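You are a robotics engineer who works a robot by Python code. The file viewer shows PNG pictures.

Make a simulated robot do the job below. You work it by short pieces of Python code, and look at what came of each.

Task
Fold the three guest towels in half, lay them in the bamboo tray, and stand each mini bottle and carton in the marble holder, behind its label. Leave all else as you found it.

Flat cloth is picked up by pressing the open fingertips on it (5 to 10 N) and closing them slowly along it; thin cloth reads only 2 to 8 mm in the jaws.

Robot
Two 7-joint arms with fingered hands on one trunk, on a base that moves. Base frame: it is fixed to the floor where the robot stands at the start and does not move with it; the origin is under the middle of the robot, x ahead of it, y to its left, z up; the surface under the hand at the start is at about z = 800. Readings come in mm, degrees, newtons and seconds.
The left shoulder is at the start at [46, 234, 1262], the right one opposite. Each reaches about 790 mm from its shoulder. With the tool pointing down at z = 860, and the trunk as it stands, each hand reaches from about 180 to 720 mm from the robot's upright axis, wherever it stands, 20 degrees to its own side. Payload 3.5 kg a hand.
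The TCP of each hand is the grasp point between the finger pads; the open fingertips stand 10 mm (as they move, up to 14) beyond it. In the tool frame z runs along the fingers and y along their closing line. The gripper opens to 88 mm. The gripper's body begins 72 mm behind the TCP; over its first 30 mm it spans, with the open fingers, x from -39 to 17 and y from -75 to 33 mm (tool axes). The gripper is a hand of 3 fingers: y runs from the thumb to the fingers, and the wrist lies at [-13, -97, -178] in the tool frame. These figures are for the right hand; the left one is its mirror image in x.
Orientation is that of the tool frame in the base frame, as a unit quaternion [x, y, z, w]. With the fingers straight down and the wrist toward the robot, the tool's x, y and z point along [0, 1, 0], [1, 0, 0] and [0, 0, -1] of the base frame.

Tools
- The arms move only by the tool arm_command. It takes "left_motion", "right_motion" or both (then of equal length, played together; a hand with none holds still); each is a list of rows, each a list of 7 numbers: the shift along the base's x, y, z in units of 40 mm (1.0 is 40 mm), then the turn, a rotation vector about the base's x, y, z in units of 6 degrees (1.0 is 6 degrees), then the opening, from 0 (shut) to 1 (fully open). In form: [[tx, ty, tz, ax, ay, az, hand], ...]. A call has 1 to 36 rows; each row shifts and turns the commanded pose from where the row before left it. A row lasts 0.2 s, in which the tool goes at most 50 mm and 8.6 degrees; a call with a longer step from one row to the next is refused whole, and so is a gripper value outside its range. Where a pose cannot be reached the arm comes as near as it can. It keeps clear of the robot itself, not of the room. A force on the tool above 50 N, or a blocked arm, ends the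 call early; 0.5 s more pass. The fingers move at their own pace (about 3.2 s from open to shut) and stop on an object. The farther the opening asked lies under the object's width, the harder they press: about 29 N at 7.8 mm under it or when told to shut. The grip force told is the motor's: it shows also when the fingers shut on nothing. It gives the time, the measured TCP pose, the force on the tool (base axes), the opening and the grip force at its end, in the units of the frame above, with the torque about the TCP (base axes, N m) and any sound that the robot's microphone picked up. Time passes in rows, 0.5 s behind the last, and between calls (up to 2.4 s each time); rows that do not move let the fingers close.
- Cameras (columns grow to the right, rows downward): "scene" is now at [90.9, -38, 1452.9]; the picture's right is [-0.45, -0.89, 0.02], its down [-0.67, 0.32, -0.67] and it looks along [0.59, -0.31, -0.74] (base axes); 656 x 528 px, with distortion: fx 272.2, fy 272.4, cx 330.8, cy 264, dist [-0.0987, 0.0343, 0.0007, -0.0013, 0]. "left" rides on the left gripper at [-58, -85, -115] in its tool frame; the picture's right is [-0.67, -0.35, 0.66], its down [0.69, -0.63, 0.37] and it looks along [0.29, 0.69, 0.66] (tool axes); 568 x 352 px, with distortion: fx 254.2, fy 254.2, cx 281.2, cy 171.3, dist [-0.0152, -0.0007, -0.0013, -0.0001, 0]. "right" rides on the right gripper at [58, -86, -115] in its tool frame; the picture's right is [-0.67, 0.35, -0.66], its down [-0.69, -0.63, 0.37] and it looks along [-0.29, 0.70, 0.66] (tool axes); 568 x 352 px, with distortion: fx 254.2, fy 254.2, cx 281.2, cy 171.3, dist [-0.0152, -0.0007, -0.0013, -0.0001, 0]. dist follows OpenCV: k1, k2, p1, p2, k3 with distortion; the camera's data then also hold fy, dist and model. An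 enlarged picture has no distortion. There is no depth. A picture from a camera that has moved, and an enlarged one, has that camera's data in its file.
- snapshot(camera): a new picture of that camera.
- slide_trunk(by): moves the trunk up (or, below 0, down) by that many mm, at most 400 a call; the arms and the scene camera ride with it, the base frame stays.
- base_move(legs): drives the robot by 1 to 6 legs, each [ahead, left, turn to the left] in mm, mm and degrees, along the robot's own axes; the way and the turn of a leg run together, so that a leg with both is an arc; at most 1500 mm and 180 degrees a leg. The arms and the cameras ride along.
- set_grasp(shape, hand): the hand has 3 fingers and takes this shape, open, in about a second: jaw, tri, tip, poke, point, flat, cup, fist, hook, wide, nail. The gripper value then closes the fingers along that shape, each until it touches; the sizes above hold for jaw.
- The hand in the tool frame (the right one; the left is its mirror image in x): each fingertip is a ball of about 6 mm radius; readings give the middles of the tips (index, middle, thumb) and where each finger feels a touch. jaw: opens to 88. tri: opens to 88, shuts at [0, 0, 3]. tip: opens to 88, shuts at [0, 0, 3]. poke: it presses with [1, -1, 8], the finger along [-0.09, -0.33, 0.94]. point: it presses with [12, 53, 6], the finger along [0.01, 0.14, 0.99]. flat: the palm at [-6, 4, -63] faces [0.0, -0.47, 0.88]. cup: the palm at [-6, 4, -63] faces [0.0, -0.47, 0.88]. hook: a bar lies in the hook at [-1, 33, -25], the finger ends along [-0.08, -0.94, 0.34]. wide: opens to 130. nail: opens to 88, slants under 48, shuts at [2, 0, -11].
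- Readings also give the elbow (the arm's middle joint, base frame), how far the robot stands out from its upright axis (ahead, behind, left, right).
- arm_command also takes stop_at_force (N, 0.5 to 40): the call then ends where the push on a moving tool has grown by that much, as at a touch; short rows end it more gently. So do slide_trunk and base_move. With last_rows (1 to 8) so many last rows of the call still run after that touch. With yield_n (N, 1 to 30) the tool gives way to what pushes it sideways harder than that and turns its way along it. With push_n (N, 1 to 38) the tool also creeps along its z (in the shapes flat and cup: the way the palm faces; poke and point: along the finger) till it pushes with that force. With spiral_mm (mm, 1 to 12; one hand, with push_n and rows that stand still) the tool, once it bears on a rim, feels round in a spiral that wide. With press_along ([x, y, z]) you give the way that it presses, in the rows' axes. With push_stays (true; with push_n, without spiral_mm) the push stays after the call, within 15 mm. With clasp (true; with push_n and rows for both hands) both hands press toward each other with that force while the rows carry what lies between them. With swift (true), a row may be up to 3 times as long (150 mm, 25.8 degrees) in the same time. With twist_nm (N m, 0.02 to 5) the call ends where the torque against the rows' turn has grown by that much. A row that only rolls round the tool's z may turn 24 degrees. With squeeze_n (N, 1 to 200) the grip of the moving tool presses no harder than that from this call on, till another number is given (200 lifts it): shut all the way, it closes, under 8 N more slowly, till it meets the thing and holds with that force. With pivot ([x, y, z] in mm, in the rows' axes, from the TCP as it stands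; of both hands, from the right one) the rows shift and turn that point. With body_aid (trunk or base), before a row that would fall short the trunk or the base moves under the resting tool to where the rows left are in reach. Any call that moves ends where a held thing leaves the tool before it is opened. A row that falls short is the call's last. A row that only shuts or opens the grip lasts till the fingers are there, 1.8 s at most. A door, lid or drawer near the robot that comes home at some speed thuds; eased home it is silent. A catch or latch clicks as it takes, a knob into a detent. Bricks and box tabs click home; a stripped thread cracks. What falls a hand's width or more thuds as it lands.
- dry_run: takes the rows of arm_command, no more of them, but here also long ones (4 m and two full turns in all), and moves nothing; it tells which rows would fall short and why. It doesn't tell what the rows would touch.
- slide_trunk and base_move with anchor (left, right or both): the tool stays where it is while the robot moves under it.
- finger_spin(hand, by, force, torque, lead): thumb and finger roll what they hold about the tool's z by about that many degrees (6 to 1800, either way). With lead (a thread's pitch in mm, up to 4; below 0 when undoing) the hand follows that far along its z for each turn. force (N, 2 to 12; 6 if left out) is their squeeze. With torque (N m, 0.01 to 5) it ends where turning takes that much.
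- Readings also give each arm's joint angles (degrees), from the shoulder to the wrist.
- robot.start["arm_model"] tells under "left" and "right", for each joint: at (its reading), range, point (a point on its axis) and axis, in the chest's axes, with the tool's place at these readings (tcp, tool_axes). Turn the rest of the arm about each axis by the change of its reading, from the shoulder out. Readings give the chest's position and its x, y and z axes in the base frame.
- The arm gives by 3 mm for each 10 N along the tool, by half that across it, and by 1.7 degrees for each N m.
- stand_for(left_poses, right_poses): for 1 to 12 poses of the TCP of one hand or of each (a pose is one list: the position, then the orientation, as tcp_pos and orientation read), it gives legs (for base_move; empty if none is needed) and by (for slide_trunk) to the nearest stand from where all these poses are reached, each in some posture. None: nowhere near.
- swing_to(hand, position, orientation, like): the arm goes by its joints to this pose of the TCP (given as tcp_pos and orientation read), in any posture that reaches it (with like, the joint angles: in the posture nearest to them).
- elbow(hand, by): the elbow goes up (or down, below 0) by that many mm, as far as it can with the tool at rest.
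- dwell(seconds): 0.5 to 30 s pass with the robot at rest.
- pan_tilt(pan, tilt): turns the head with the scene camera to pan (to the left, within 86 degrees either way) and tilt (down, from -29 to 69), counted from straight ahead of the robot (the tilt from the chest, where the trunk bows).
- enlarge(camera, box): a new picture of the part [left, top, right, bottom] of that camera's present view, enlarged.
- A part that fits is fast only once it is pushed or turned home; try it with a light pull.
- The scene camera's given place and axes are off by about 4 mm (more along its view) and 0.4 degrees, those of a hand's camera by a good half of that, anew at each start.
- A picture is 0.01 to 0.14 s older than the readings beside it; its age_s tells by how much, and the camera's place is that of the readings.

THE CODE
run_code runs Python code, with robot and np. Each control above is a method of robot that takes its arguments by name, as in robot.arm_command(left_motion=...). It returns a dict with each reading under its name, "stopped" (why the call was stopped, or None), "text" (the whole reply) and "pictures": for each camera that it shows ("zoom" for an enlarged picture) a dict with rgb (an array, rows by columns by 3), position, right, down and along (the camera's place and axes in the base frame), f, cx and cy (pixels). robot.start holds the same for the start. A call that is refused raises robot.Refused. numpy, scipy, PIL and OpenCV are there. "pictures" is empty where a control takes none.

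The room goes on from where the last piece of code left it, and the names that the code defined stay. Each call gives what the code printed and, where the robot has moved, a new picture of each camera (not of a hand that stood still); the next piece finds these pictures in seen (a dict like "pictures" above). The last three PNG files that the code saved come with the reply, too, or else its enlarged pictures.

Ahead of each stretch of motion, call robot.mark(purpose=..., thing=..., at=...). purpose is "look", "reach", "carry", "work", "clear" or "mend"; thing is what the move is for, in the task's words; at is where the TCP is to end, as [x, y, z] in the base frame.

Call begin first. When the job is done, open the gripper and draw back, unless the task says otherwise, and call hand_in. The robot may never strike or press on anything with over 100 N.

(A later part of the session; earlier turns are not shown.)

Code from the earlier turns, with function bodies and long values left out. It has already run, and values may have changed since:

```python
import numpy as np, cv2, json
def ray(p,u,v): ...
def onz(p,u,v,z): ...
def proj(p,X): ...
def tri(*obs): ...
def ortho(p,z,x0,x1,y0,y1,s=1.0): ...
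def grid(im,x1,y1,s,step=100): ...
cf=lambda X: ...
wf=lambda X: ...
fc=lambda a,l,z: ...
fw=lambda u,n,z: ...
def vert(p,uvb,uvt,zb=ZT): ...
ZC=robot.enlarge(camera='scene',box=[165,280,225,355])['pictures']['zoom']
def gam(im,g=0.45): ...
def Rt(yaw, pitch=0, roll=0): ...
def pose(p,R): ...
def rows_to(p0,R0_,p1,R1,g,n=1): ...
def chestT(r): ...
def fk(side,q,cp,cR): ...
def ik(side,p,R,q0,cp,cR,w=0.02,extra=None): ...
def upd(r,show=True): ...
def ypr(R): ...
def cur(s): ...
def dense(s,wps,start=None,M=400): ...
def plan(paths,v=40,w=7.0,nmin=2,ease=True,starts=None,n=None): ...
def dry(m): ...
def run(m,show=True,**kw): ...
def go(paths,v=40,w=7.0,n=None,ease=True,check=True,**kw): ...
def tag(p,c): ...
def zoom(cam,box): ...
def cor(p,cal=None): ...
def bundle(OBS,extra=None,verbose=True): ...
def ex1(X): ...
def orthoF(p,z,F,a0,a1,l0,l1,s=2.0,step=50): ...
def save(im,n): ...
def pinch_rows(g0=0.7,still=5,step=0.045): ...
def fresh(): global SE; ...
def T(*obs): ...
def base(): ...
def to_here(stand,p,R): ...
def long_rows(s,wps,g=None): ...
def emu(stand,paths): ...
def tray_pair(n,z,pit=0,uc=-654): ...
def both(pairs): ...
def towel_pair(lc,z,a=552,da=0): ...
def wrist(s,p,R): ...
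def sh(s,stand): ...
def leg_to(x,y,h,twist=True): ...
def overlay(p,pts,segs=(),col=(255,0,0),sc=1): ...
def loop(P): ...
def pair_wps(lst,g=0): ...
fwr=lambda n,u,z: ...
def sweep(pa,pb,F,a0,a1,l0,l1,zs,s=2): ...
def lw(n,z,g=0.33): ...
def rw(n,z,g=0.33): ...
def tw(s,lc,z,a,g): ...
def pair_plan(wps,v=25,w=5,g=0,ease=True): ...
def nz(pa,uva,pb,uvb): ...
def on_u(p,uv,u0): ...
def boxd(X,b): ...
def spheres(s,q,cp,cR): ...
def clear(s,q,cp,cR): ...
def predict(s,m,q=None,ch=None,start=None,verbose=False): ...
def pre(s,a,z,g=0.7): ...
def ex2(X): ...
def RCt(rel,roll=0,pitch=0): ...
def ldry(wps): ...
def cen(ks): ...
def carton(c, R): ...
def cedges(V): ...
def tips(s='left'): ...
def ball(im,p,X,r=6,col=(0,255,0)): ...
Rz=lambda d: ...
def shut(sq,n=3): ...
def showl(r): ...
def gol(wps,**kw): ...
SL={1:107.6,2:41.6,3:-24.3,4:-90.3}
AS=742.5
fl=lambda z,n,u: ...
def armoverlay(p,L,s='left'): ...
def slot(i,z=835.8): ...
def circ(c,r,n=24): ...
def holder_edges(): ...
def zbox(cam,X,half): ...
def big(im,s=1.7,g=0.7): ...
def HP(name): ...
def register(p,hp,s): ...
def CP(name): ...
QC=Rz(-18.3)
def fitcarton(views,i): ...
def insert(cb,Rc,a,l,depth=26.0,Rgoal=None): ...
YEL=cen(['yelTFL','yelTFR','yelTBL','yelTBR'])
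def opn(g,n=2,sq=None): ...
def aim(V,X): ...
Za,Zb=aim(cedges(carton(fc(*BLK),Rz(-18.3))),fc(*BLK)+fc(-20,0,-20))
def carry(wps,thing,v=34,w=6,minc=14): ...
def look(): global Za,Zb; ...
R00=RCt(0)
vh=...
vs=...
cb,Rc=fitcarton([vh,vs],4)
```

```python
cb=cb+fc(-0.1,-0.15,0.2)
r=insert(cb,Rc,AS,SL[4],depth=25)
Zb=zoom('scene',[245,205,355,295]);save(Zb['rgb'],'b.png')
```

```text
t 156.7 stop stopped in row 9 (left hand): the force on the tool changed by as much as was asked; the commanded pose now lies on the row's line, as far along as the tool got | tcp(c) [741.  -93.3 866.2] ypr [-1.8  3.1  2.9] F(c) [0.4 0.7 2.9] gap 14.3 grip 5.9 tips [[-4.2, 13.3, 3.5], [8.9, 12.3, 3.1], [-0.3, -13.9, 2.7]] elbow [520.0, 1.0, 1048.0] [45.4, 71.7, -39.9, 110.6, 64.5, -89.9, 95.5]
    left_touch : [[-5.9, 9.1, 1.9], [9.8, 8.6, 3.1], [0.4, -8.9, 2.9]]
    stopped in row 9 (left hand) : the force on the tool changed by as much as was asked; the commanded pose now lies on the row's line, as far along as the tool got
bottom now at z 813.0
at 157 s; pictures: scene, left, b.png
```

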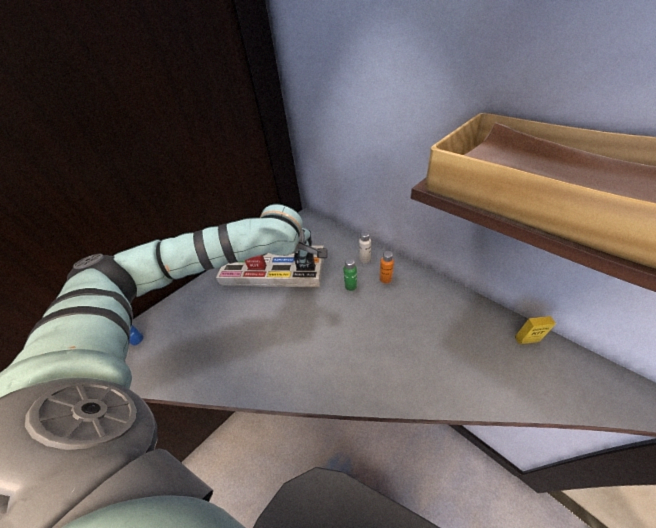

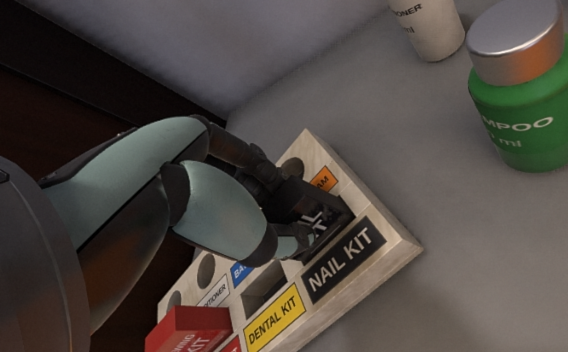

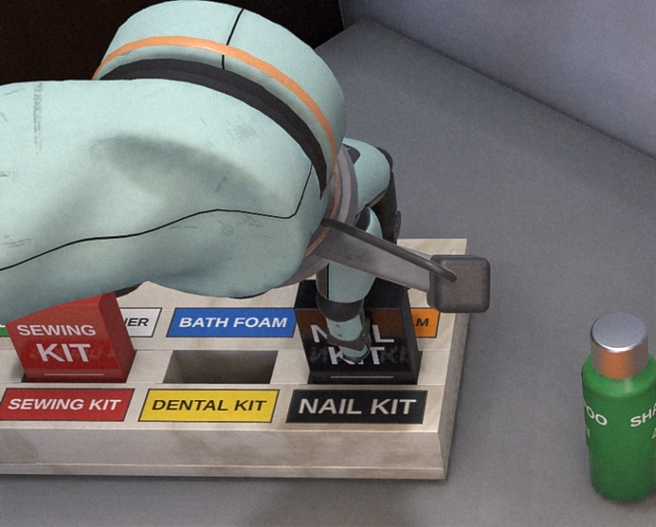

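```python
def release(g,thing):
    robot.mark(purpose='clear',thing=thing,at=list(map(float,cur('left')[0]+[0,0,45])))
    r=run({'left_motion':opn(g,2)},show=False);showl(r)
release(0.38,'nail kit carton')
p,R=cur('left');RY=RCt(7.6,-22);wy=Rz(-18.3+7.6).apply([0,1,0])
gy=fc(YEL[0],YEL[1],857)-RY.apply([1.5,-0.5,0])
wps=[(p+[0,0,40],R,0.38),(fc(640,-160,925),RCt(2,-8),0.45),(fc(555,-420,885),RY,0.45),(gy+wy*52+[0,0,2],RY,0.45)]
m2=plan({'left':wps+[(gy,RY,0.4)]},v=36);q,o=predict('left',m2);print([x[0] for x in o][-5:],q)
r=carry(wps,('reach','dental kit carton',gy),v=36)
```

```text
t 158.3 stop None | tcp(c) [740.9 -93.6 865.4] ypr [-1.8  3.1  2.9] F(c) [ 0.1 -0.7  0.4] gap 31.3 grip 0.1 tips [[-5.3, 21.6, 4.4], [9.4, 22.9, 4.0], [0.1, -23.9, 2.2]] elbow [520.0, 1.0, 1048.0] [45.3, 71.7, -39.9, 110.6, 64.4, -89.8, 95.5]
    left_mean force : [0.05, -0.46, 1.26]
    right_mean force : [-0.25, 2.3, -2.21]
[(52, 'wrist', 'shelf'), (48, 'wrist', 'shelf'), (45, 'wrist', 'shelf'), (45, 'wrist', 'shelf'), (43, 'wrist', 'brR')] [ 85.7  -1.8 -67.8  59.2  56.6 -98.  146.3]
18 every row is in reach [154, 152, 144, 124, 110, 104, 101, 98, 94, 88, 82, 77, 74, 65, 54, 47, 45, 46] (45, 'wrist', 'shelf')
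t 162.9 stop None | tcp(c) [ 561.8 -533.   859.5] ypr [  7.6   0.1 -21.6] F(c) [0.1 0.1 0.3] gap 37.7 grip 0.1 tips [[-5.4, 25.3, 3.7], [8.6, 25.8, 4.6], [0.8, -25.8, 3.6]] elbow [420.0, -333.0, 1011.0] [78.9, 7.9, -66.7, 79.6, 59.2, -110.3, 154.0]
at 163 s; pictures: scene, left
```

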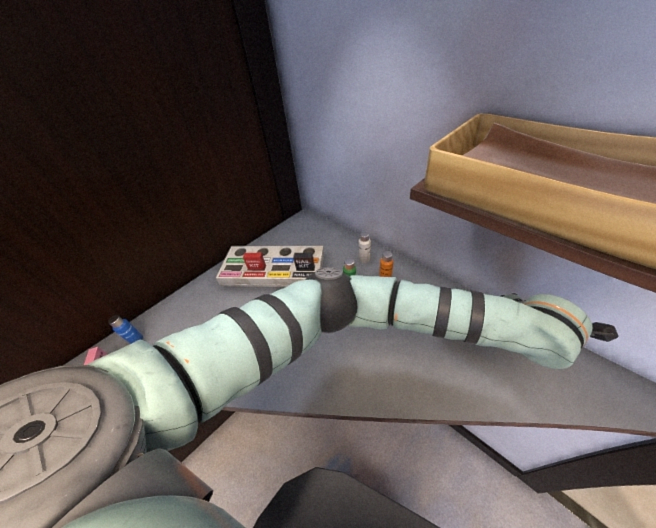

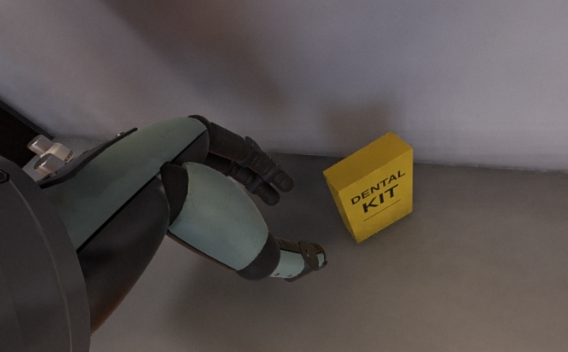

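```python
fresh();Za,Zb=aim(cedges(carton(fc(*YEL),Rz(-18.3+7.6+90))),fc(*YEL)+fc(0,20,-20))
```

```text
at 163 s; pictures: a.png, b.png
```

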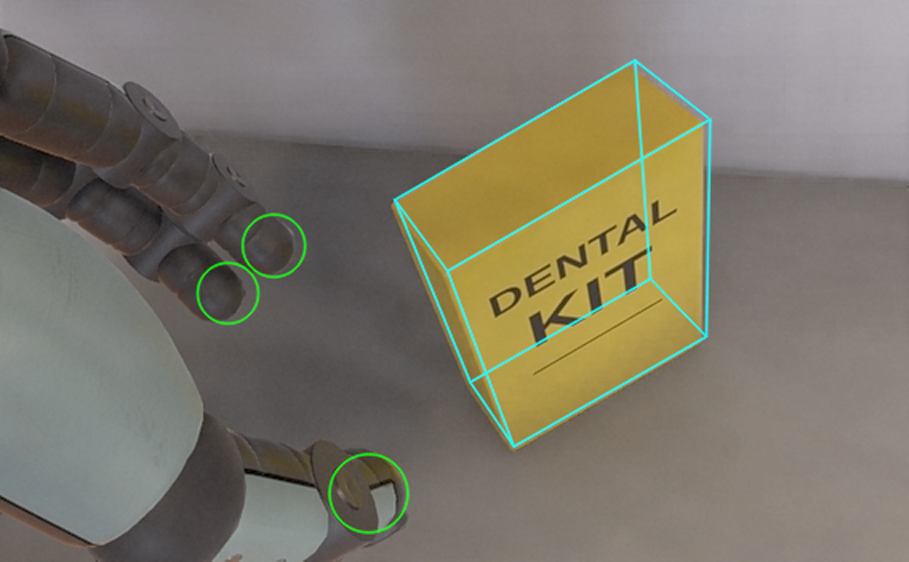

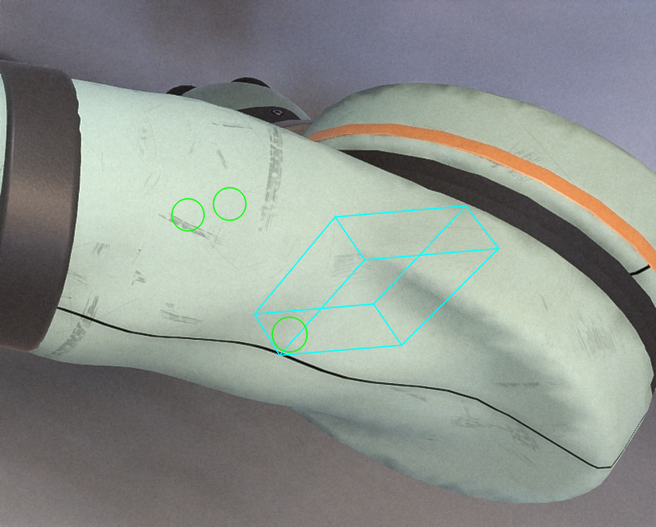

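```python
gy2=gy+wy*1.0
r=gol([(gy2+wy*25,RY,0.42),(gy2,RY,0.36)],v=14)
r=shut(6)
```

```text
t 164.6 stop None | tcp(c) [ 567.8 -584.1  857.4] ypr [  7.5   0.  -22. ] F(c) [ 1.1 -0.3 -0.5] gap 32.0 grip 0.2 tips [[-4.9, 22.4, 2.4], [9.1, 22.2, 2.4], [-0.4, -22.5, 3.0]] elbow [377.0, -368.0, 1028.0] [84.2, -1.6, -66.5, 60.7, 55.3, -99.3, 146.4]
t 166.1 stop None | tcp(c) [ 567.7 -584.1  857.4] ypr [  7.5   0.  -22. ] F(c) [ 1.  -0.2 -0.6] gap 14.6 grip 6.0 tips [[-5.8, 12.1, 2.4], [9.3, 12.6, 3.3], [-0.2, -14.0, 1.6]] elbow [377.0, -368.0, 1028.0] [84.2, -1.6, -66.5, 60.7, 55.3, -99.3, 146.4]
    left_mean force : [0.99, -0.56, -0.38]
    left_touch : [[-5.8, 8.4, 3.3], [8.7, 7.7, 3.4], [-0.7, -10.0, 2.4]]
    right_mean force : [0.28, 2.41, -1.76]
at 166 s; pictures: scene, left
```

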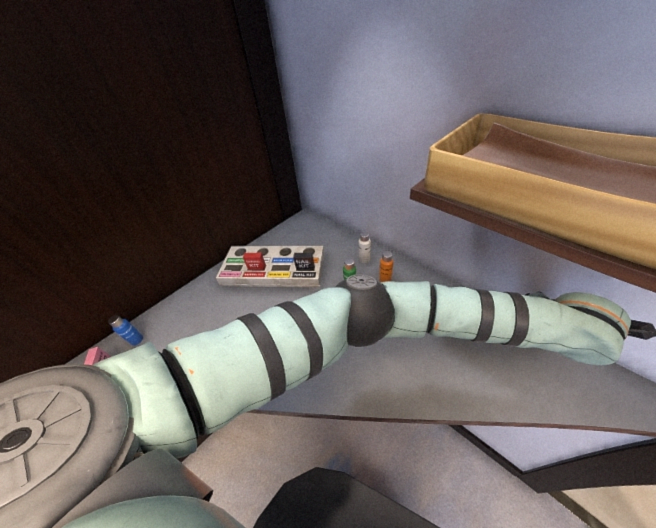

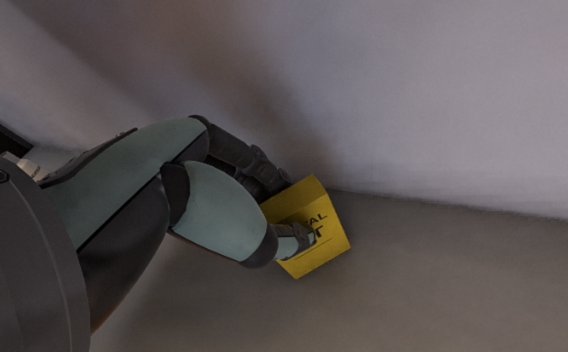

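```python
p=cur('left')[0];RY0=RCt(0,-22)
hov=fc(AS,SL[3],900)-RY0.apply([1.5,-1,0])
r=carry([(p+fc(-6,12,10),RY,0),(fc(545,-440,890),RY,0),(fc(590,-120,915),RCt(2,-22),0),(fc(675,-29,912),RY0,0),(hov,RY0,0)],('carry','dental kit carton to its slot in the marble holder',hov-[0,0,36]))
```

```text
22 left hand would fall short: row 12, 13, 14 (row 12: joint 4 at its end (1 is at the shoulder); short by 7.0 mm and 0.0 degrees; another posture of the arm reaches the last pose; with body_aid the robot looks for a place from which the rows are in reach) [38, 31, 31, 40, 54, 70, 77, 88, 101, 116, 131, 133, 139, 156, 178, 182, 187, 188, 182, 158, 143, 136] (31, 'wrist', 'shelf')
Traceback (most recent call last):
  File "code77", line 4, in <module>
    r=carry([(p+fc(-6,12,10),RY,0),(fc(545,-440,890),RY,0),(fc(590,-120,915),RCt(2,-22),0),(fc(675,-29,912),RY0,0),(hov,RY0,0)],('carry','dental kit carton to its slot in the marble holder',hov-[0,0,36]))
  File "code69", line 4, in carry
    assert t.startswith('every') and min(x[0][0] for x in o)>=minc
           ^^^^^^^^^^^^^^^^^^^^^^^^^^^^^^^^^^^^^^^^^^^^^^^^^^^^^^^
AssertionError
at 166 s; pictures: scene
```

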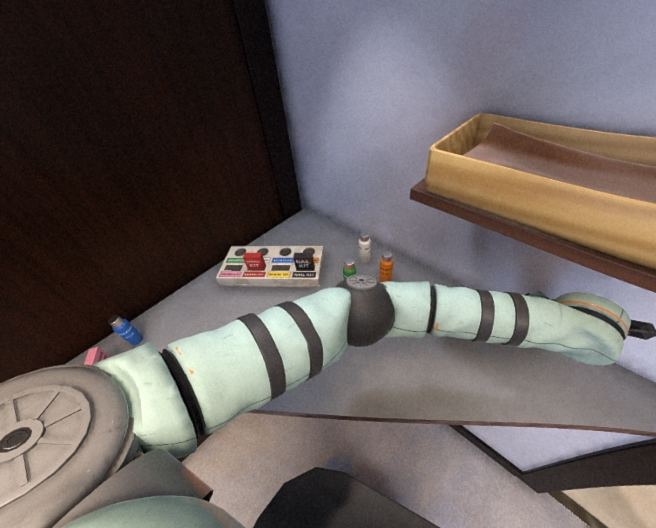

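```python
look()
```

```text
at 166 s; pictures: a.png, b.png
```

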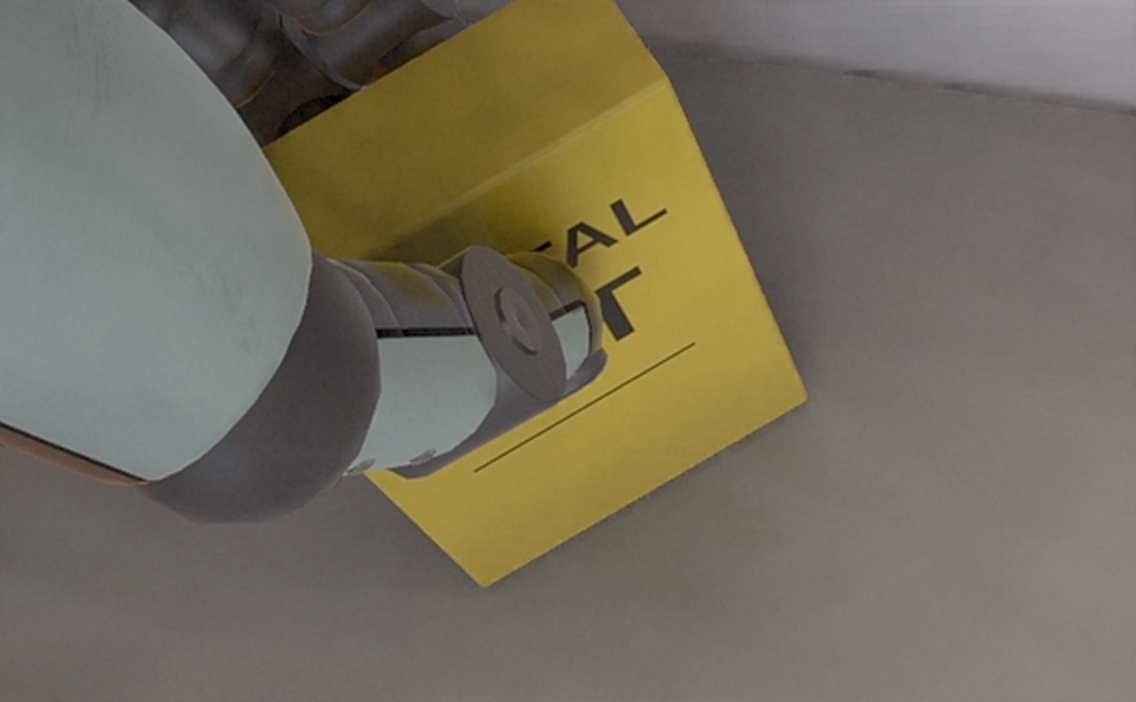

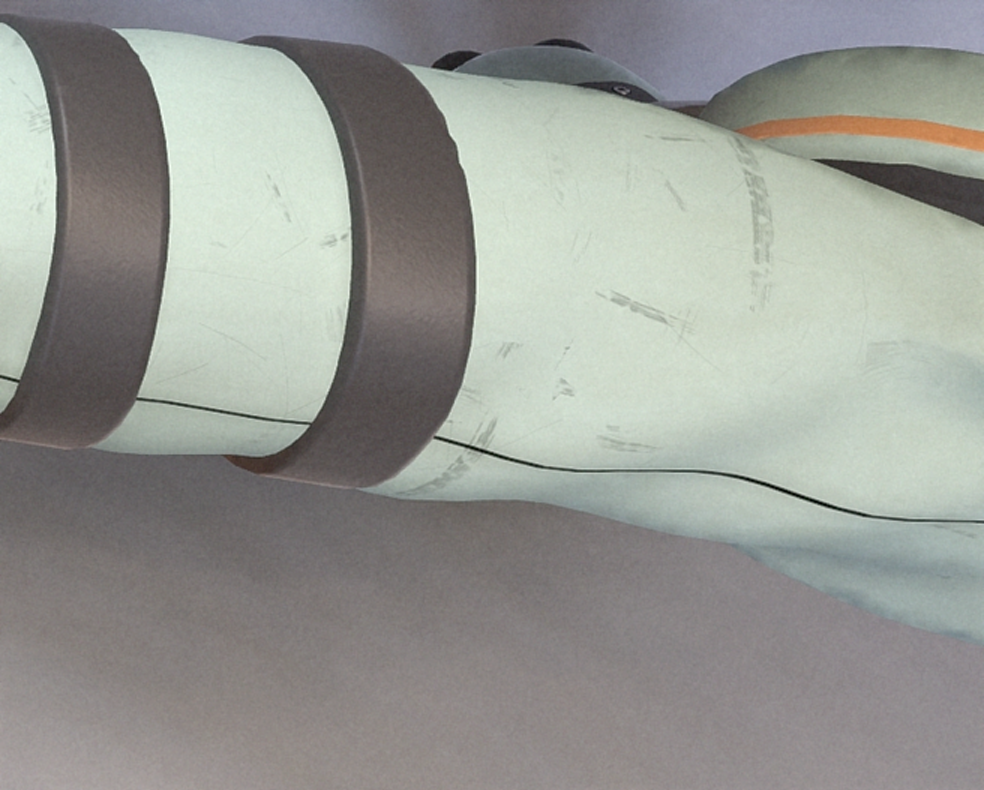

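```python
r=carry([(p+fc(-6,12,10),RY,0),(fc(565,-440,888),RY,0),(fc(635,-190,910),RCt(2,-22),0),(fc(680,-35,910),RY0,0),(hov,RY0,0)],('carry','dental kit carton to its slot in the marble holder',hov-[0,0,36]))
look()
```

```text
21 every row is in reach [38, 31, 31, 37, 46, 56, 67, 70, 74, 80, 87, 95, 109, 132, 142, 147, 155, 157, 151, 145, 136] (31, 'wrist', 'shelf')
t 171.5 stop None | tcp(c) [743.6 -25.4 901.1] ypr [ -0.   -0.  -21.9] F(c) [ 1.3 -1.  -0.5] gap 15.0 grip 6.4 tips [[-6.2, 12.5, 2.8], [9.3, 12.6, 3.3], [-0.2, -14.0, 1.6]] elbow [483.0, 80.0, 1142.0] [32.3, 96.3, -36.4, 107.5, 79.7, -40.5, 77.5]
    left_touch : [[-5.4, 7.6, 2.9], [9.0, 7.3, 2.6], [0.0, -10.1, 1.3]]
at 172 s; pictures: scene, left, a.png, b.png
```

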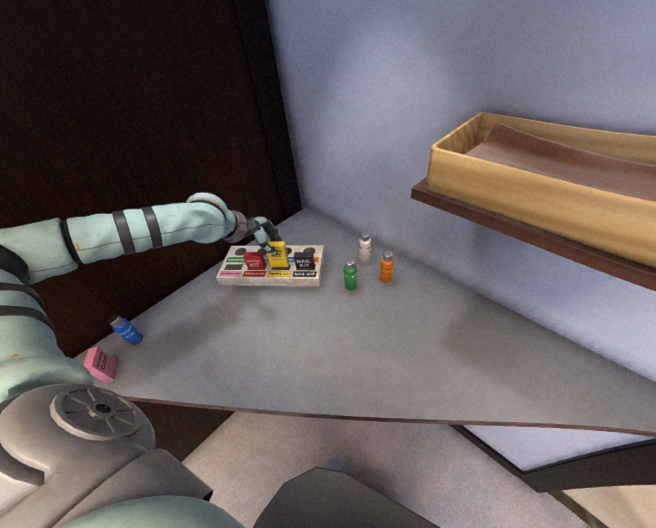

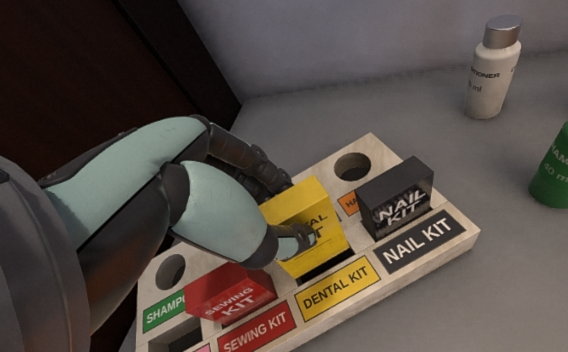

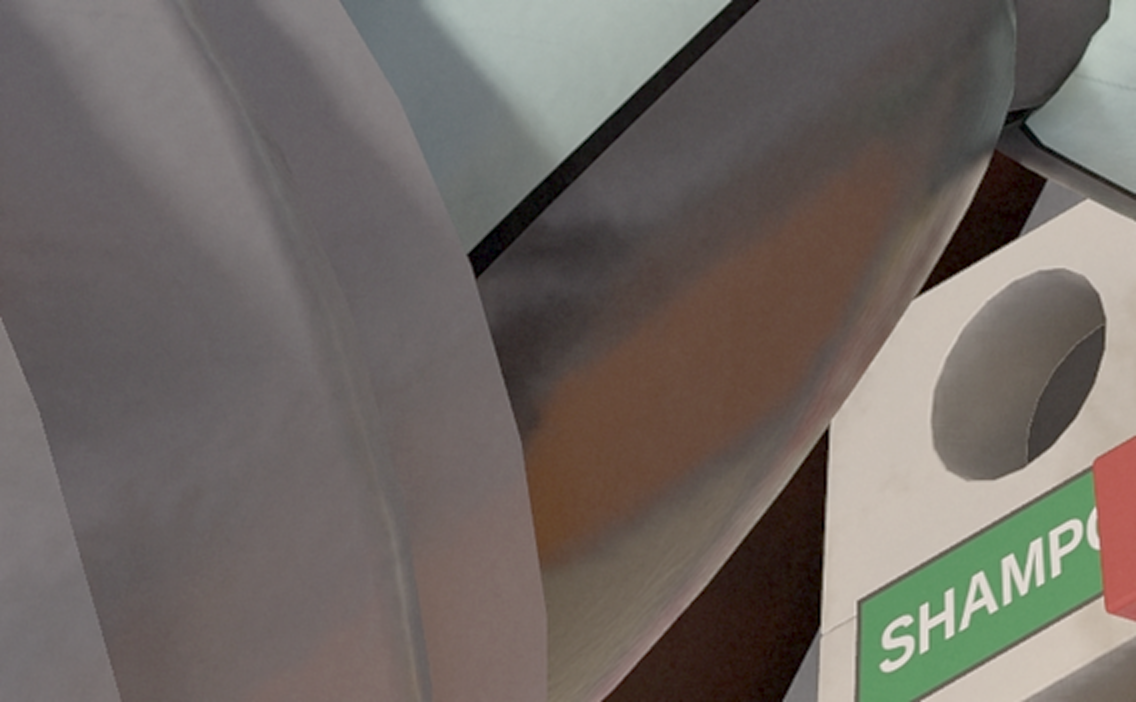

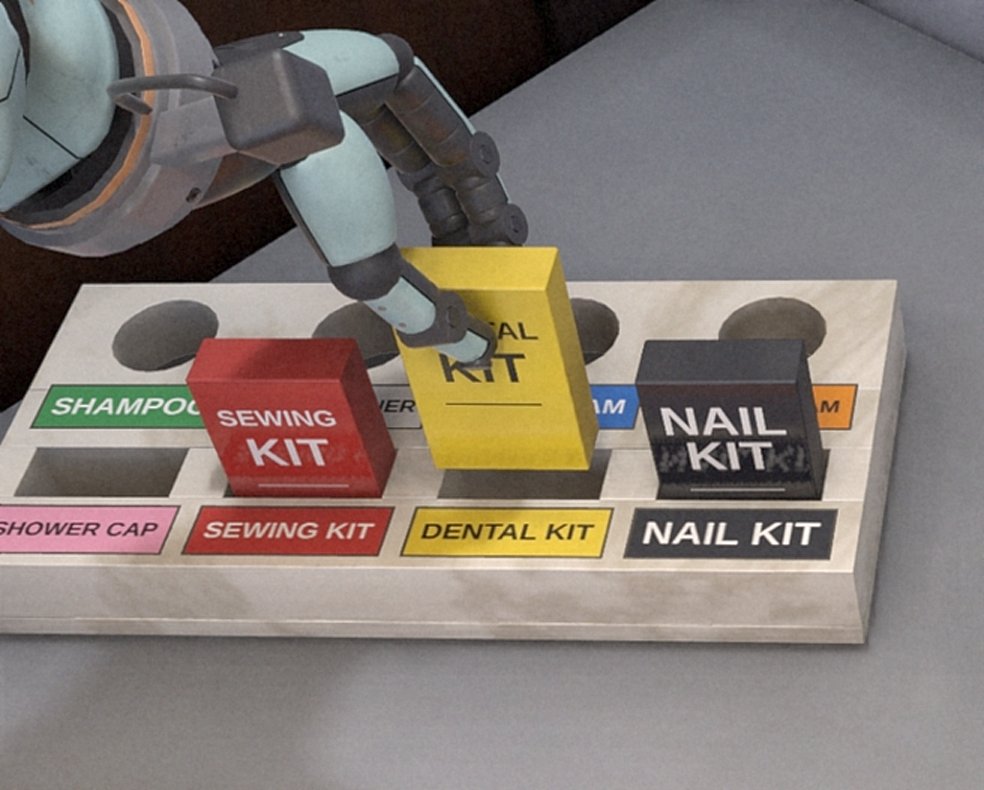

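```python
Zb_keep=Zb
fresh();Za=zoom('left',[225,165,425,325]);save(big(Za['rgb'],2,0.7),'a.png')
ZP=zoom('scene',[65,305,165,390]);save(ZP['rgb'],'c.png')
```

```text
at 172 s; pictures: a.png, c.png
```

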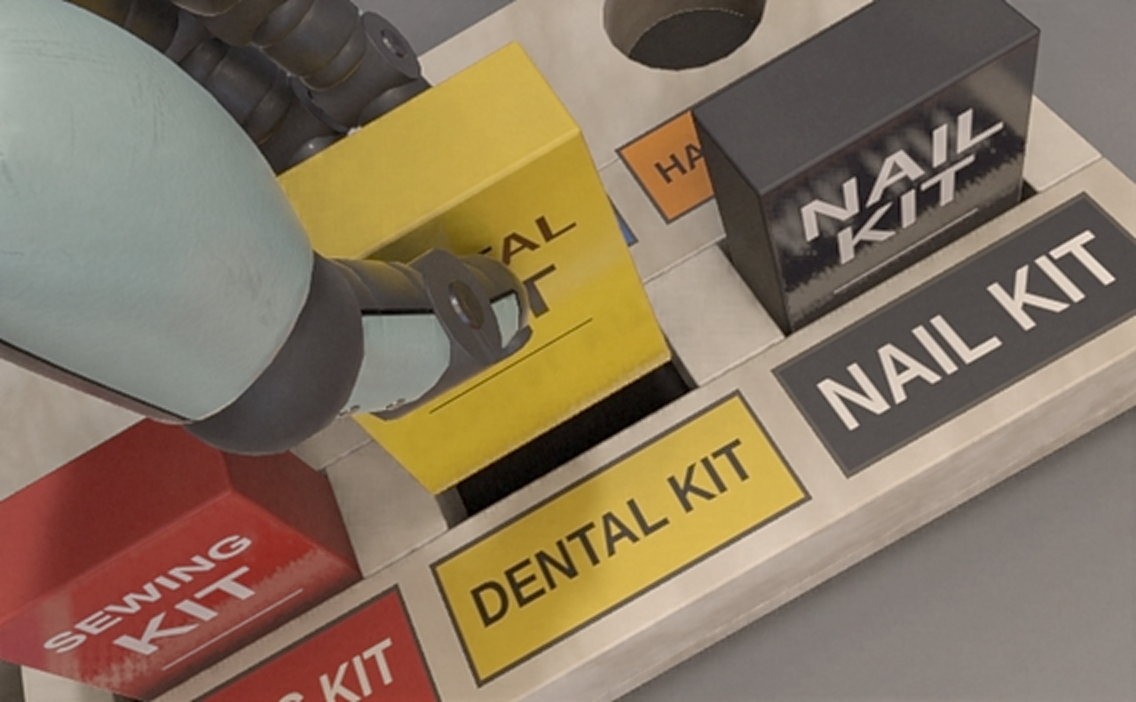

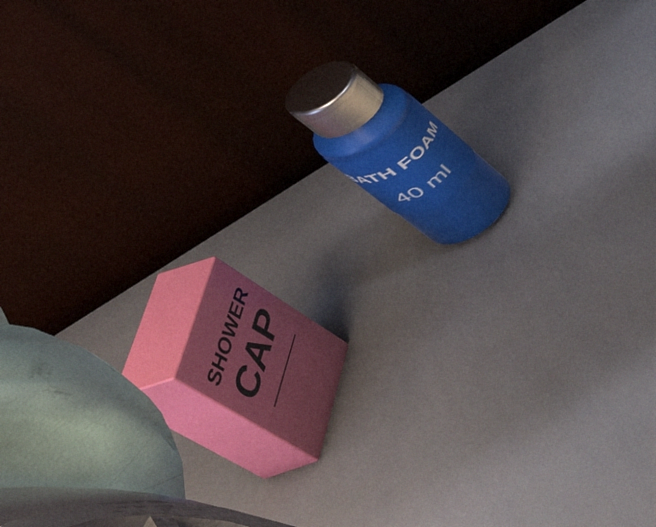

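```python
vh=(Za,dict(s3FR=(696,386),s3FL=(448,527),l3BR=(739,389),l3FR=(812,499),l3FL=(478,688),l3BL=(430,565),l2BR=(398,584),l4BL=(770,369),l4FL=(848,478),l4BR=(1085,191),m4BL=(615,150),m4FL=(668,224)),
    dict(TBR=(515,41),TFR=(581,131),BFR=(671,357),BFL=(434,494)),2)
vs=(Zb_keep,dict(s3FL=(436,498),s3FR=(600,499),s3BR=(612,450),s1FL=(13,496),s1FR=(169,496),s1BR=(189,448),s1BL=(38,447),l3FL=(399,556),l3FR=(603,558),l3BR=(613,508),l3BL=(414,507),l4FL=(623,558),l4FR=(831,559),l2FL=(181,555),l2FR=(378,556)),
    dict(TBR=(556,248),TFR=(548,290),BFL=(435,468),BFR=(590,470),BBR=(599,429)),1.5)
fitcarton([vh],3);cb,Rc=fitcarton([vh,vs],3)
if np.linalg.norm(cf(cb)[:2]-[AS,SL[3]])<5 and np.degrees((QC*Rc.inv()).magnitude())<6 and 9<cb[2]-835.8<15:
    r=insert(cb,Rc,AS,SL[3],depth=25)
    Zb=zoom('scene',[225,205,335,295]);save(Zb['rgb'],'b.png')
```

```text
reg left [0.67, -0.58, -0.89, 0.0, -0.02, -0.07] res 1.5
bottom centre rel. slot [ 0.5  0.1 10.7] rot (about a,l,z) [0.9 1.1 0.9] res 0.7 0.54
  reg left [0.67, -0.58, -0.89, 0.0, -0.02, -0.07] res 1.5
  reg scene [0.19, 0.04, -0.23, 0.03, -0.03, -0.08] res 1.1
bottom centre rel. slot [ 0.6  0.1 10.2] rot (about a,l,z) [1.  1.5 1. ] res 1.7 0.81
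t 173.8 stop None | tcp(c) [741.2 -24.7 866.8] ypr [ -1.4   1.3 -23. ] F(c) [ 2.  -0.1  2.4] gap 15.0 grip 6.2 tips [[-4.4, 12.2, 3.4], [9.3, 12.6, 3.3], [-0.7, -13.7, 2.3]] elbow [483.0, 82.0, 1121.0] [28.1, 92.9, -36.8, 106.3, 71.3, -34.6, 78.5]
    left_touch : [[-5.3, 7.2, 3.5], [9.4, 8.7, 3.3], [0.1, -10.2, 2.2]]
bottom now at z 811.7
at 174 s; pictures: scene, left, b.png
```

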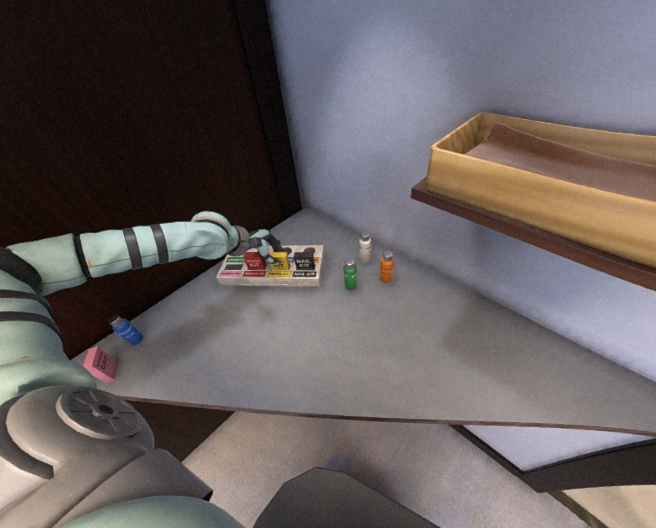

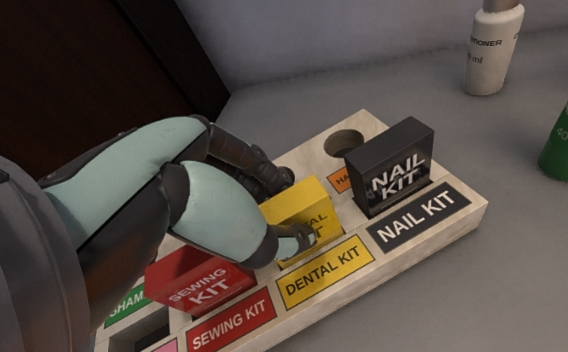

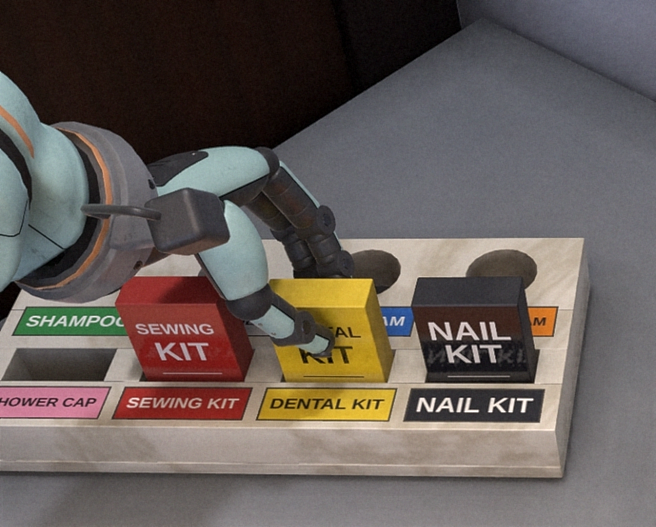

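```python
PT={k:cf(T(*o)[0]) for k,o in dict(BL=[(ZP,158,273),(ZC,164,289)],BR=[(ZP,215,257),(ZC,216,266)],FR=[(ZP,176,378),(ZC,242,366)],bFL=[(ZP,267,477),(ZC,269,476)],bFR=[(ZP,318,460),(ZC,316,454)],blue=[(ZP,321,87),(ZC,269,102)]).items()}
print(PT)
Pz=[cf(onz(cor(ZC),*uv,872.7)) for uv in [(164,289),(216,266),(242,366),(190,389)]];print(Pz)
print([cf(onz(cor(ZP),*uv,872.7)) for uv in [(158,273),(215,257),(176,378)]],cf(onz(cor(ZP),321,87,891.8)))
PNK=np.mean(Pz,0);d=Pz[0]+Pz[1]-Pz[2]-Pz[3];pa=np.degrees(np.arctan2(d[1],d[0]));print(PNK,pa)
RK=RCt(90+pa);gk=fc(PNK[0],PNK[1],857)-RK.apply([1.5,-0.7,0])
p,R=cur('left')
wps=[(p+fc(-3,8,42),R,0.38),(fc(650,120,935),RCt(35,-8),0.45),(fc(500,270,935),RCt(80+pa),0.45),(gk+[0,0,50],RK,0.45),(gk,RK,0.4),(gk+[0,0,30],RK,0.4),(fc(520,200,930),RCt(55),0),(fc(690,SL[1],910),R00,0),(fc(AS,SL[1],900),R00,0),(fc(AS,SL[1],865),R00,0)]
print(ldry(wps))
m=plan({'left':wps},v=34,w=6);q,o=predict('left',m);print([x[0][0] for x in o],min(x[0] for x in o),[x[2] for x in o][::5])
```

```text
{'BL': array([468.3, 324.7, 872.2]), 'BR': array([475.4, 309. , 871.8]), 'FR': array([435.1, 292.1, 870. ]), 'bFL': array([427.9, 306.8, 801.7]), 'bFR': array([434.5, 291.6, 801.8]), 'blue': array([531.3, 295.5, 891.2])}
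[array([467.5, 324.2, 872.7]), array([474.7, 308.4, 872.7]), array([433.5, 290.7, 872.7]), array([426.9, 306. , 872.7])]
[array([468.6, 324.6, 872.7]), array([475.1, 308. , 872.7]), array([434.2, 289.1, 872.7])] [531.1 295.  891.8]
[450.7 307.3 872.7] 23.722055134412436
every row is in reach
[136, 133, 131, 129, 125, 120, 116, 112, 111, 108, 107, 105, 105, 104, 104, 103, 103, 102, 101, 100, 98, 90, 84, 84, 84, 95, 101, 105, 110, 114, 119, 124, 127, 127, 128, 130, 133, 137, 134, 130, 124, 116, 107, 96, 79, 58, 58, 58] (58, 'body', 'lwall') [array([ 482.,   84., 1132.]), array([ 436.,   92., 1246.]), array([ 392.,   75., 1310.]), array([ 381.,   57., 1332.]), array([ 368.,   57., 1340.]), array([ 400.,   28., 1336.]), array([ 314.,  127., 1299.]), array([ 337.,   92., 1327.]), array([ 387.,   76., 1313.]), array([ 461.,   95., 1191.])]
at 174 s; pictures: scene
```

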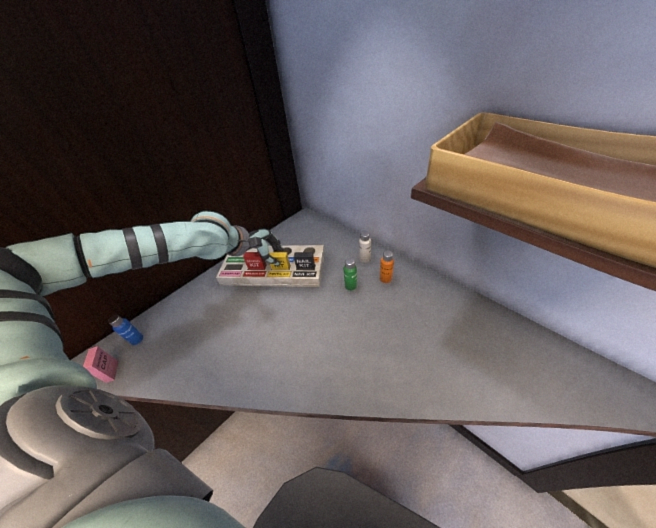

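```python
release(0.36,'dental kit carton')
p,R=cur('left')
r=carry([(p+fc(-2,6,42),R,0.36),(fc(650,120,935),RCt(35,-8),0.45),(fc(490,268,935),RCt(80+pa),0.45),(gk+[0,0,45],RK,0.45)],('reach','shower cap carton',gk),w=7)
```

```text
t 175.4 stop None | tcp(c) [741.4 -24.8 866.2] ypr [ -1.4   1.3 -23. ] F(c) [ 1.7 -0.4  0.5] gap 30.9 grip 0.0 tips [[-4.1, 21.2, 2.4], [9.6, 21.6, 2.5], [0.2, -22.1, 2.3]] elbow [483.0, 82.0, 1121.0] [28.1, 92.9, -36.8, 106.3, 71.2, -34.6, 78.5]
    left_mean force : [1.63, -0.89, 1.13]
    right_mean force : [-2.03, 0.73, -1.46]
21 every row is in reach [136, 134, 133, 130, 124, 118, 113, 111, 109, 108, 108, 108, 109, 110, 111, 110, 109, 107, 99, 89, 84] (84, 'cam', 'lwall')
t 180.1 stop None | tcp(c) [452.3 308.6 902. ] ypr [113.6   0.2  -0.2] F(c) [0.3 0.1 1.1] gap 39.1 grip 0.0 tips [[-5.8, 25.2, 2.9], [8.8, 26.0, 3.3], [-0.1, -26.8, 1.1]] elbow [376.0, 70.0, 1325.0] [20.8, 140.0, -74.2, 125.3, 100.8, -60.5, 164.5]
at 180 s; pictures: scene, left
```

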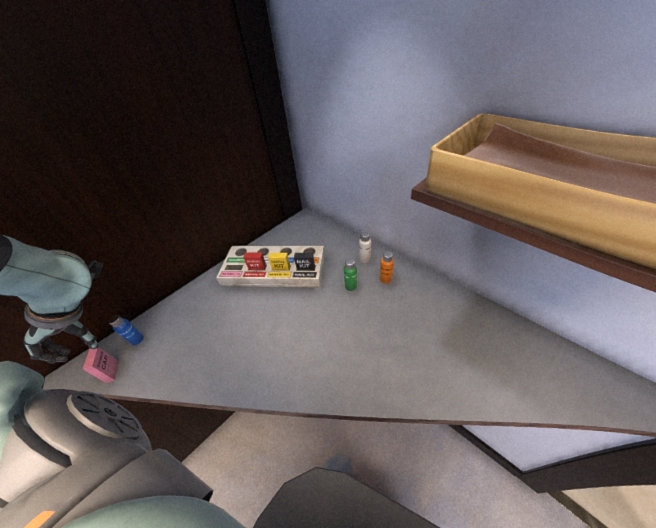

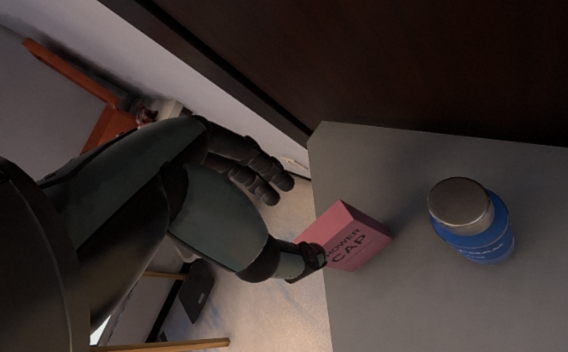

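```python
fresh();Za,Zb=aim(cedges(carton(fc(*PNK),Rz(-18.3+pa))),fc(*PNK)+fc(0,0,-10))
```

```text
at 180 s; pictures: a.png, b.png
```

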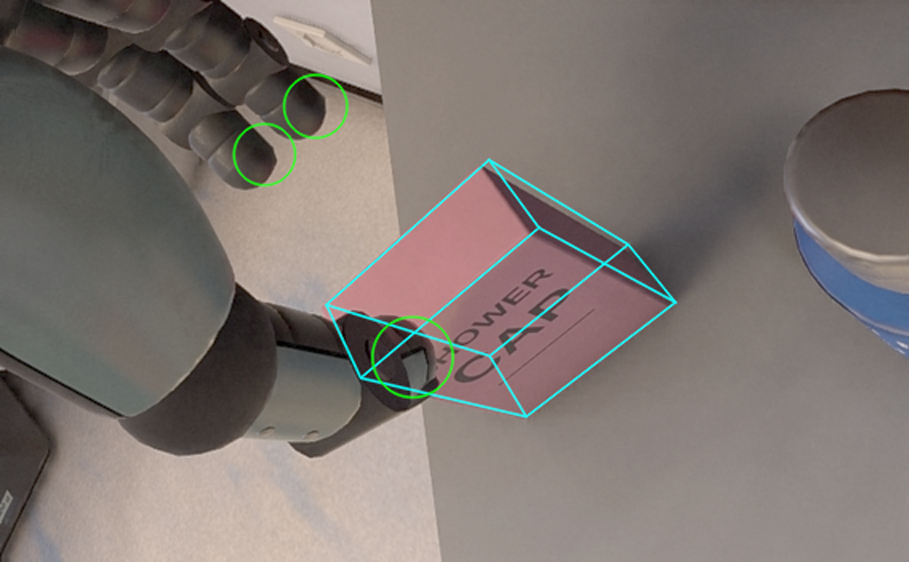

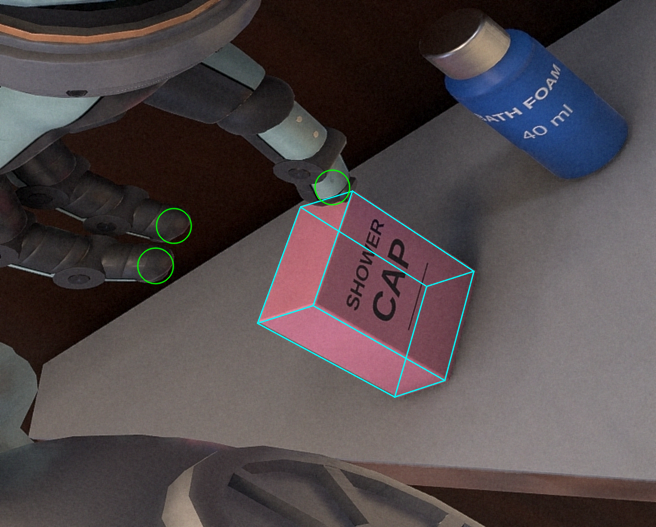

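```python
fresh();ZBl=zoom('left',[400,150,540,280])
r=gol([(gk,RK,0.36)],v=15)
r=shut(6)
assert 11<r['left_finger_gap']<19
p=cur('left')[0];hov=fc(AS,SL[1],900)-R00.apply([1.5,-0.7,0])
r=carry([(p+fc(-2,-6,22),RK,0),(fc(480,205,915),RCt(88),0),(fc(600,125,918),RCt(35),0),(fc(715,SL[1],910),RCt(3),0),(hov,R00,0)],('carry','shower cap carton to its slot in the marble holder',hov-[0,0,36]),w=6.5)
```

```text
t 181.8 stop None | tcp(c) [451.9 309.1 857.2] ypr [113.5  -0.1   0. ] F(c) [ 1.1 -0.2  0.3] gap 32.0 grip 0.0 tips [[-5.4, 21.8, 3.4], [8.8, 22.4, 3.2], [0.4, -21.9, 2.2]] elbow [403.0, 83.0, 1293.0] [18.1, 131.9, -74.2, 123.1, 93.9, -59.7, 171.6]
t 183.4 stop None | tcp(c) [451.8 309.  857.3] ypr [113.5  -0.1   0. ] F(c) [1.1 0.3 0.5] gap 13.3 grip 5.8 tips [[-4.6, 11.8, 4.6], [9.1, 11.5, 3.5], [0.1, -13.2, 2.5]] elbow [403.0, 83.0, 1293.0] [18.1, 131.9, -74.2, 123.1, 93.9, -59.7, 171.6]
    left_mean force : [1.06, -0.4, 0.44]
    left_touch : [[-5.1, 8.1, 4.0], [8.4, 7.0, 5.0], [-0.6, -10.5, 1.4]]
    right_mean force : [-0.35, 1.81, -0.26]
21 left hand would fall short: row 7, 8 (row 7: joint 2, 4 at its end (1 is at the shoulder); short by 9.0 mm and 3.0 degrees; another posture of the arm reaches the last pose; with body_aid the robot looks for a place from which the rows are in reach) [87, 98, 120, 137, 152, 156, 157, 158, 158, 158, 158, 157, 150, 142, 134, 123, 110, 95, 79, 66, 59] (59, 'body', 'lwall')
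Traceback (most recent call last):
  File "code85", line 7, in <module>
    r=carry([(p+fc(-2,-6,22),RK,0),(fc(480,205,915),RCt(88),0),(fc(600,125,918),RCt(35),0),(fc(715,SL[1],910),RCt(3),0),(hov,R00,0)],('carry','shower cap carton to its slot in the marble holder',hov-[0,0,36]),w=6.5)
  File "code69", line 4, in carry
    assert t.startswith('every') and min(x[0][0] for x in o)>=minc
           ^^^^^^^^^^^^^^^^^^^^^^^^^^^^^^^^^^^^^^^^^^^^^^^^^^^^^^^
AssertionError
at 183 s; pictures: scene, left, 250_zoom.png
```

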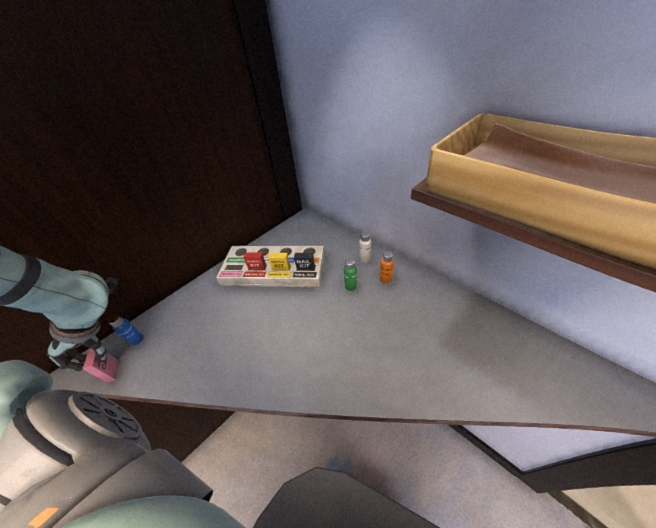

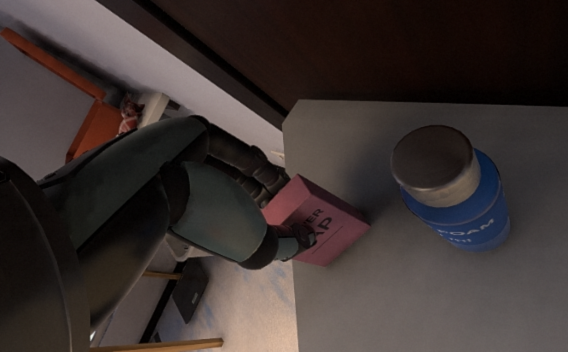

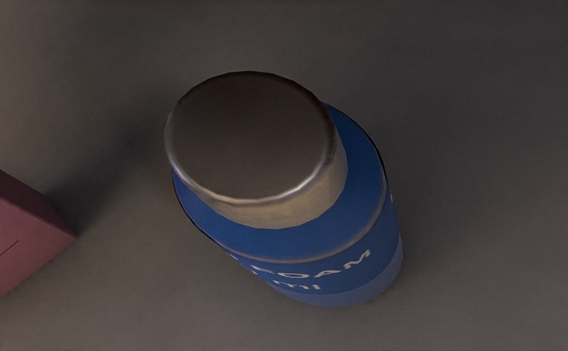

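```python
look()
```

```text
at 183 s; pictures: a.png, b.png
```

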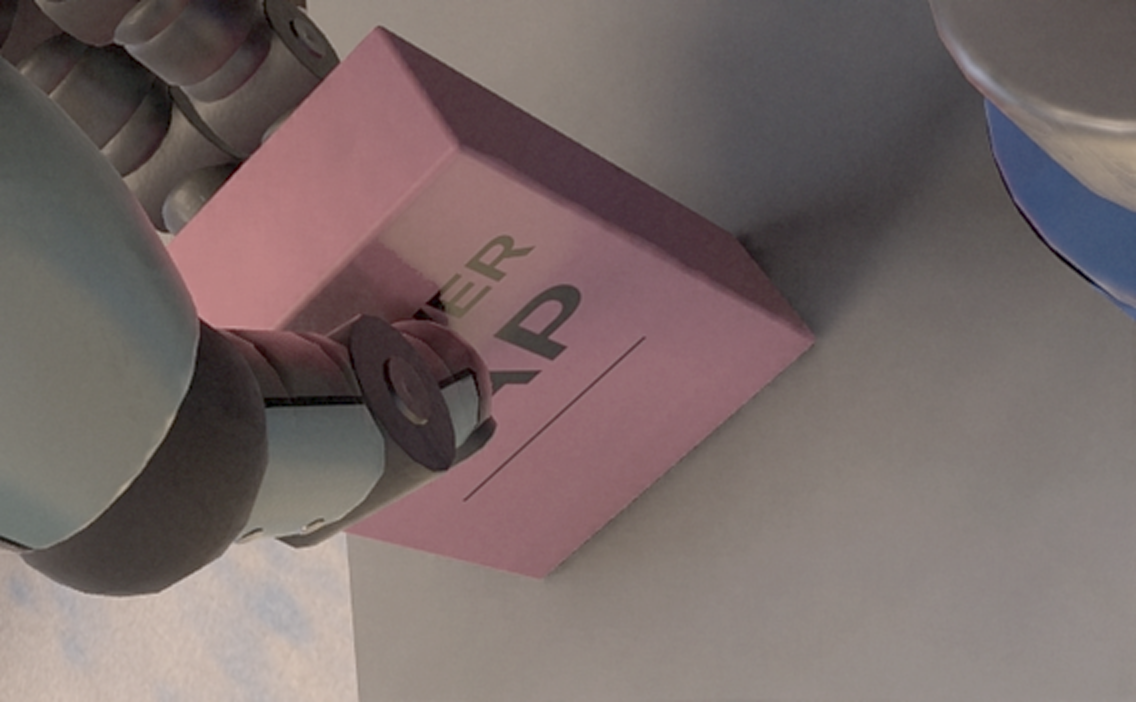

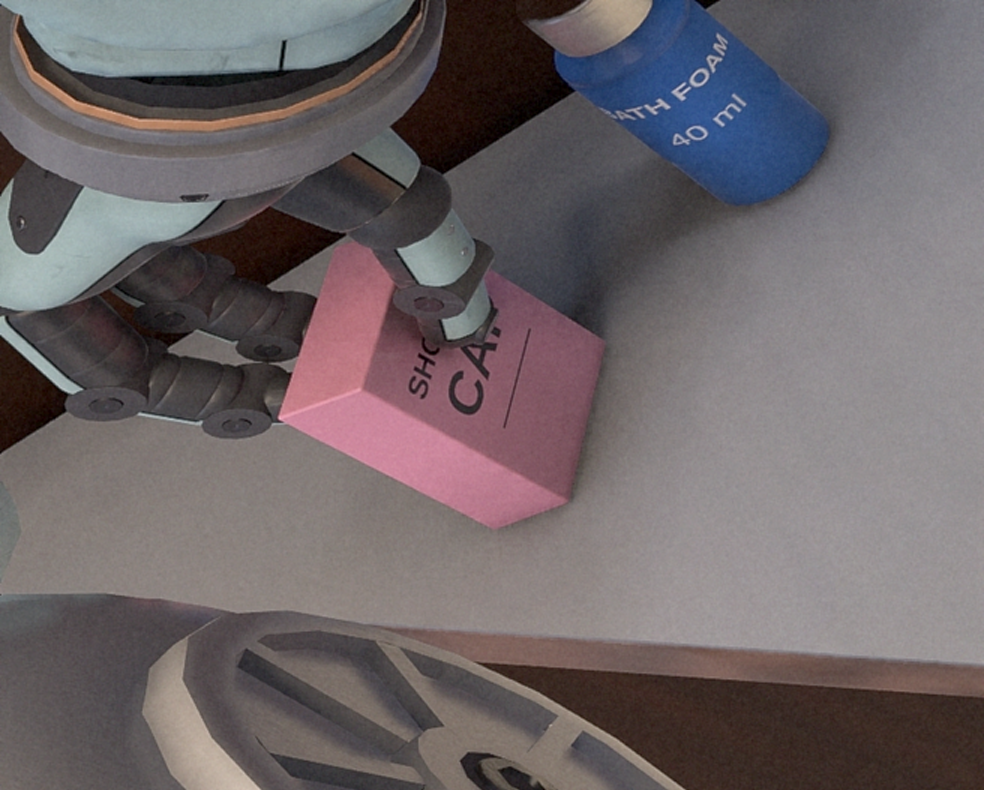

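```python
r=carry([(p+fc(0,-4,30),RK,0),(fc(490,245,925),RCt(102),0),(fc(570,195,925),RCt(68),0),(fc(705,115,912),RCt(8),0),(hov,R00,0)],('carry','shower cap carton to its slot in the marble holder',hov-[0,0,36]),w=6.5)
```

```text
21 every row is in reach [85, 90, 109, 123, 126, 125, 122, 117, 113, 110, 108, 106, 103, 101, 98, 95, 90, 84, 76, 65, 59] (59, 'body', 'lwall')
t 188.0 stop None | tcp(c) [743.1 105.5 899.8] ypr [ 0.1  0.1 -0.1] F(c) [0.6 0.7 0.7] gap 15.3 grip 6.1 tips [[-4.8, 10.1, 2.7], [10.1, 11.8, 3.3], [0.4, -15.4, 1.6]] elbow [461.0, 92.0, 1193.0] [30.7, 107.6, -43.2, 103.6, 81.1, -42.4, 65.0]
    left_touch : [[-4.8, 6.8, 3.2], [8.7, 6.0, 3.5], [0.1, -11.5, 2.0]]
at 188 s; pictures: scene, left
```

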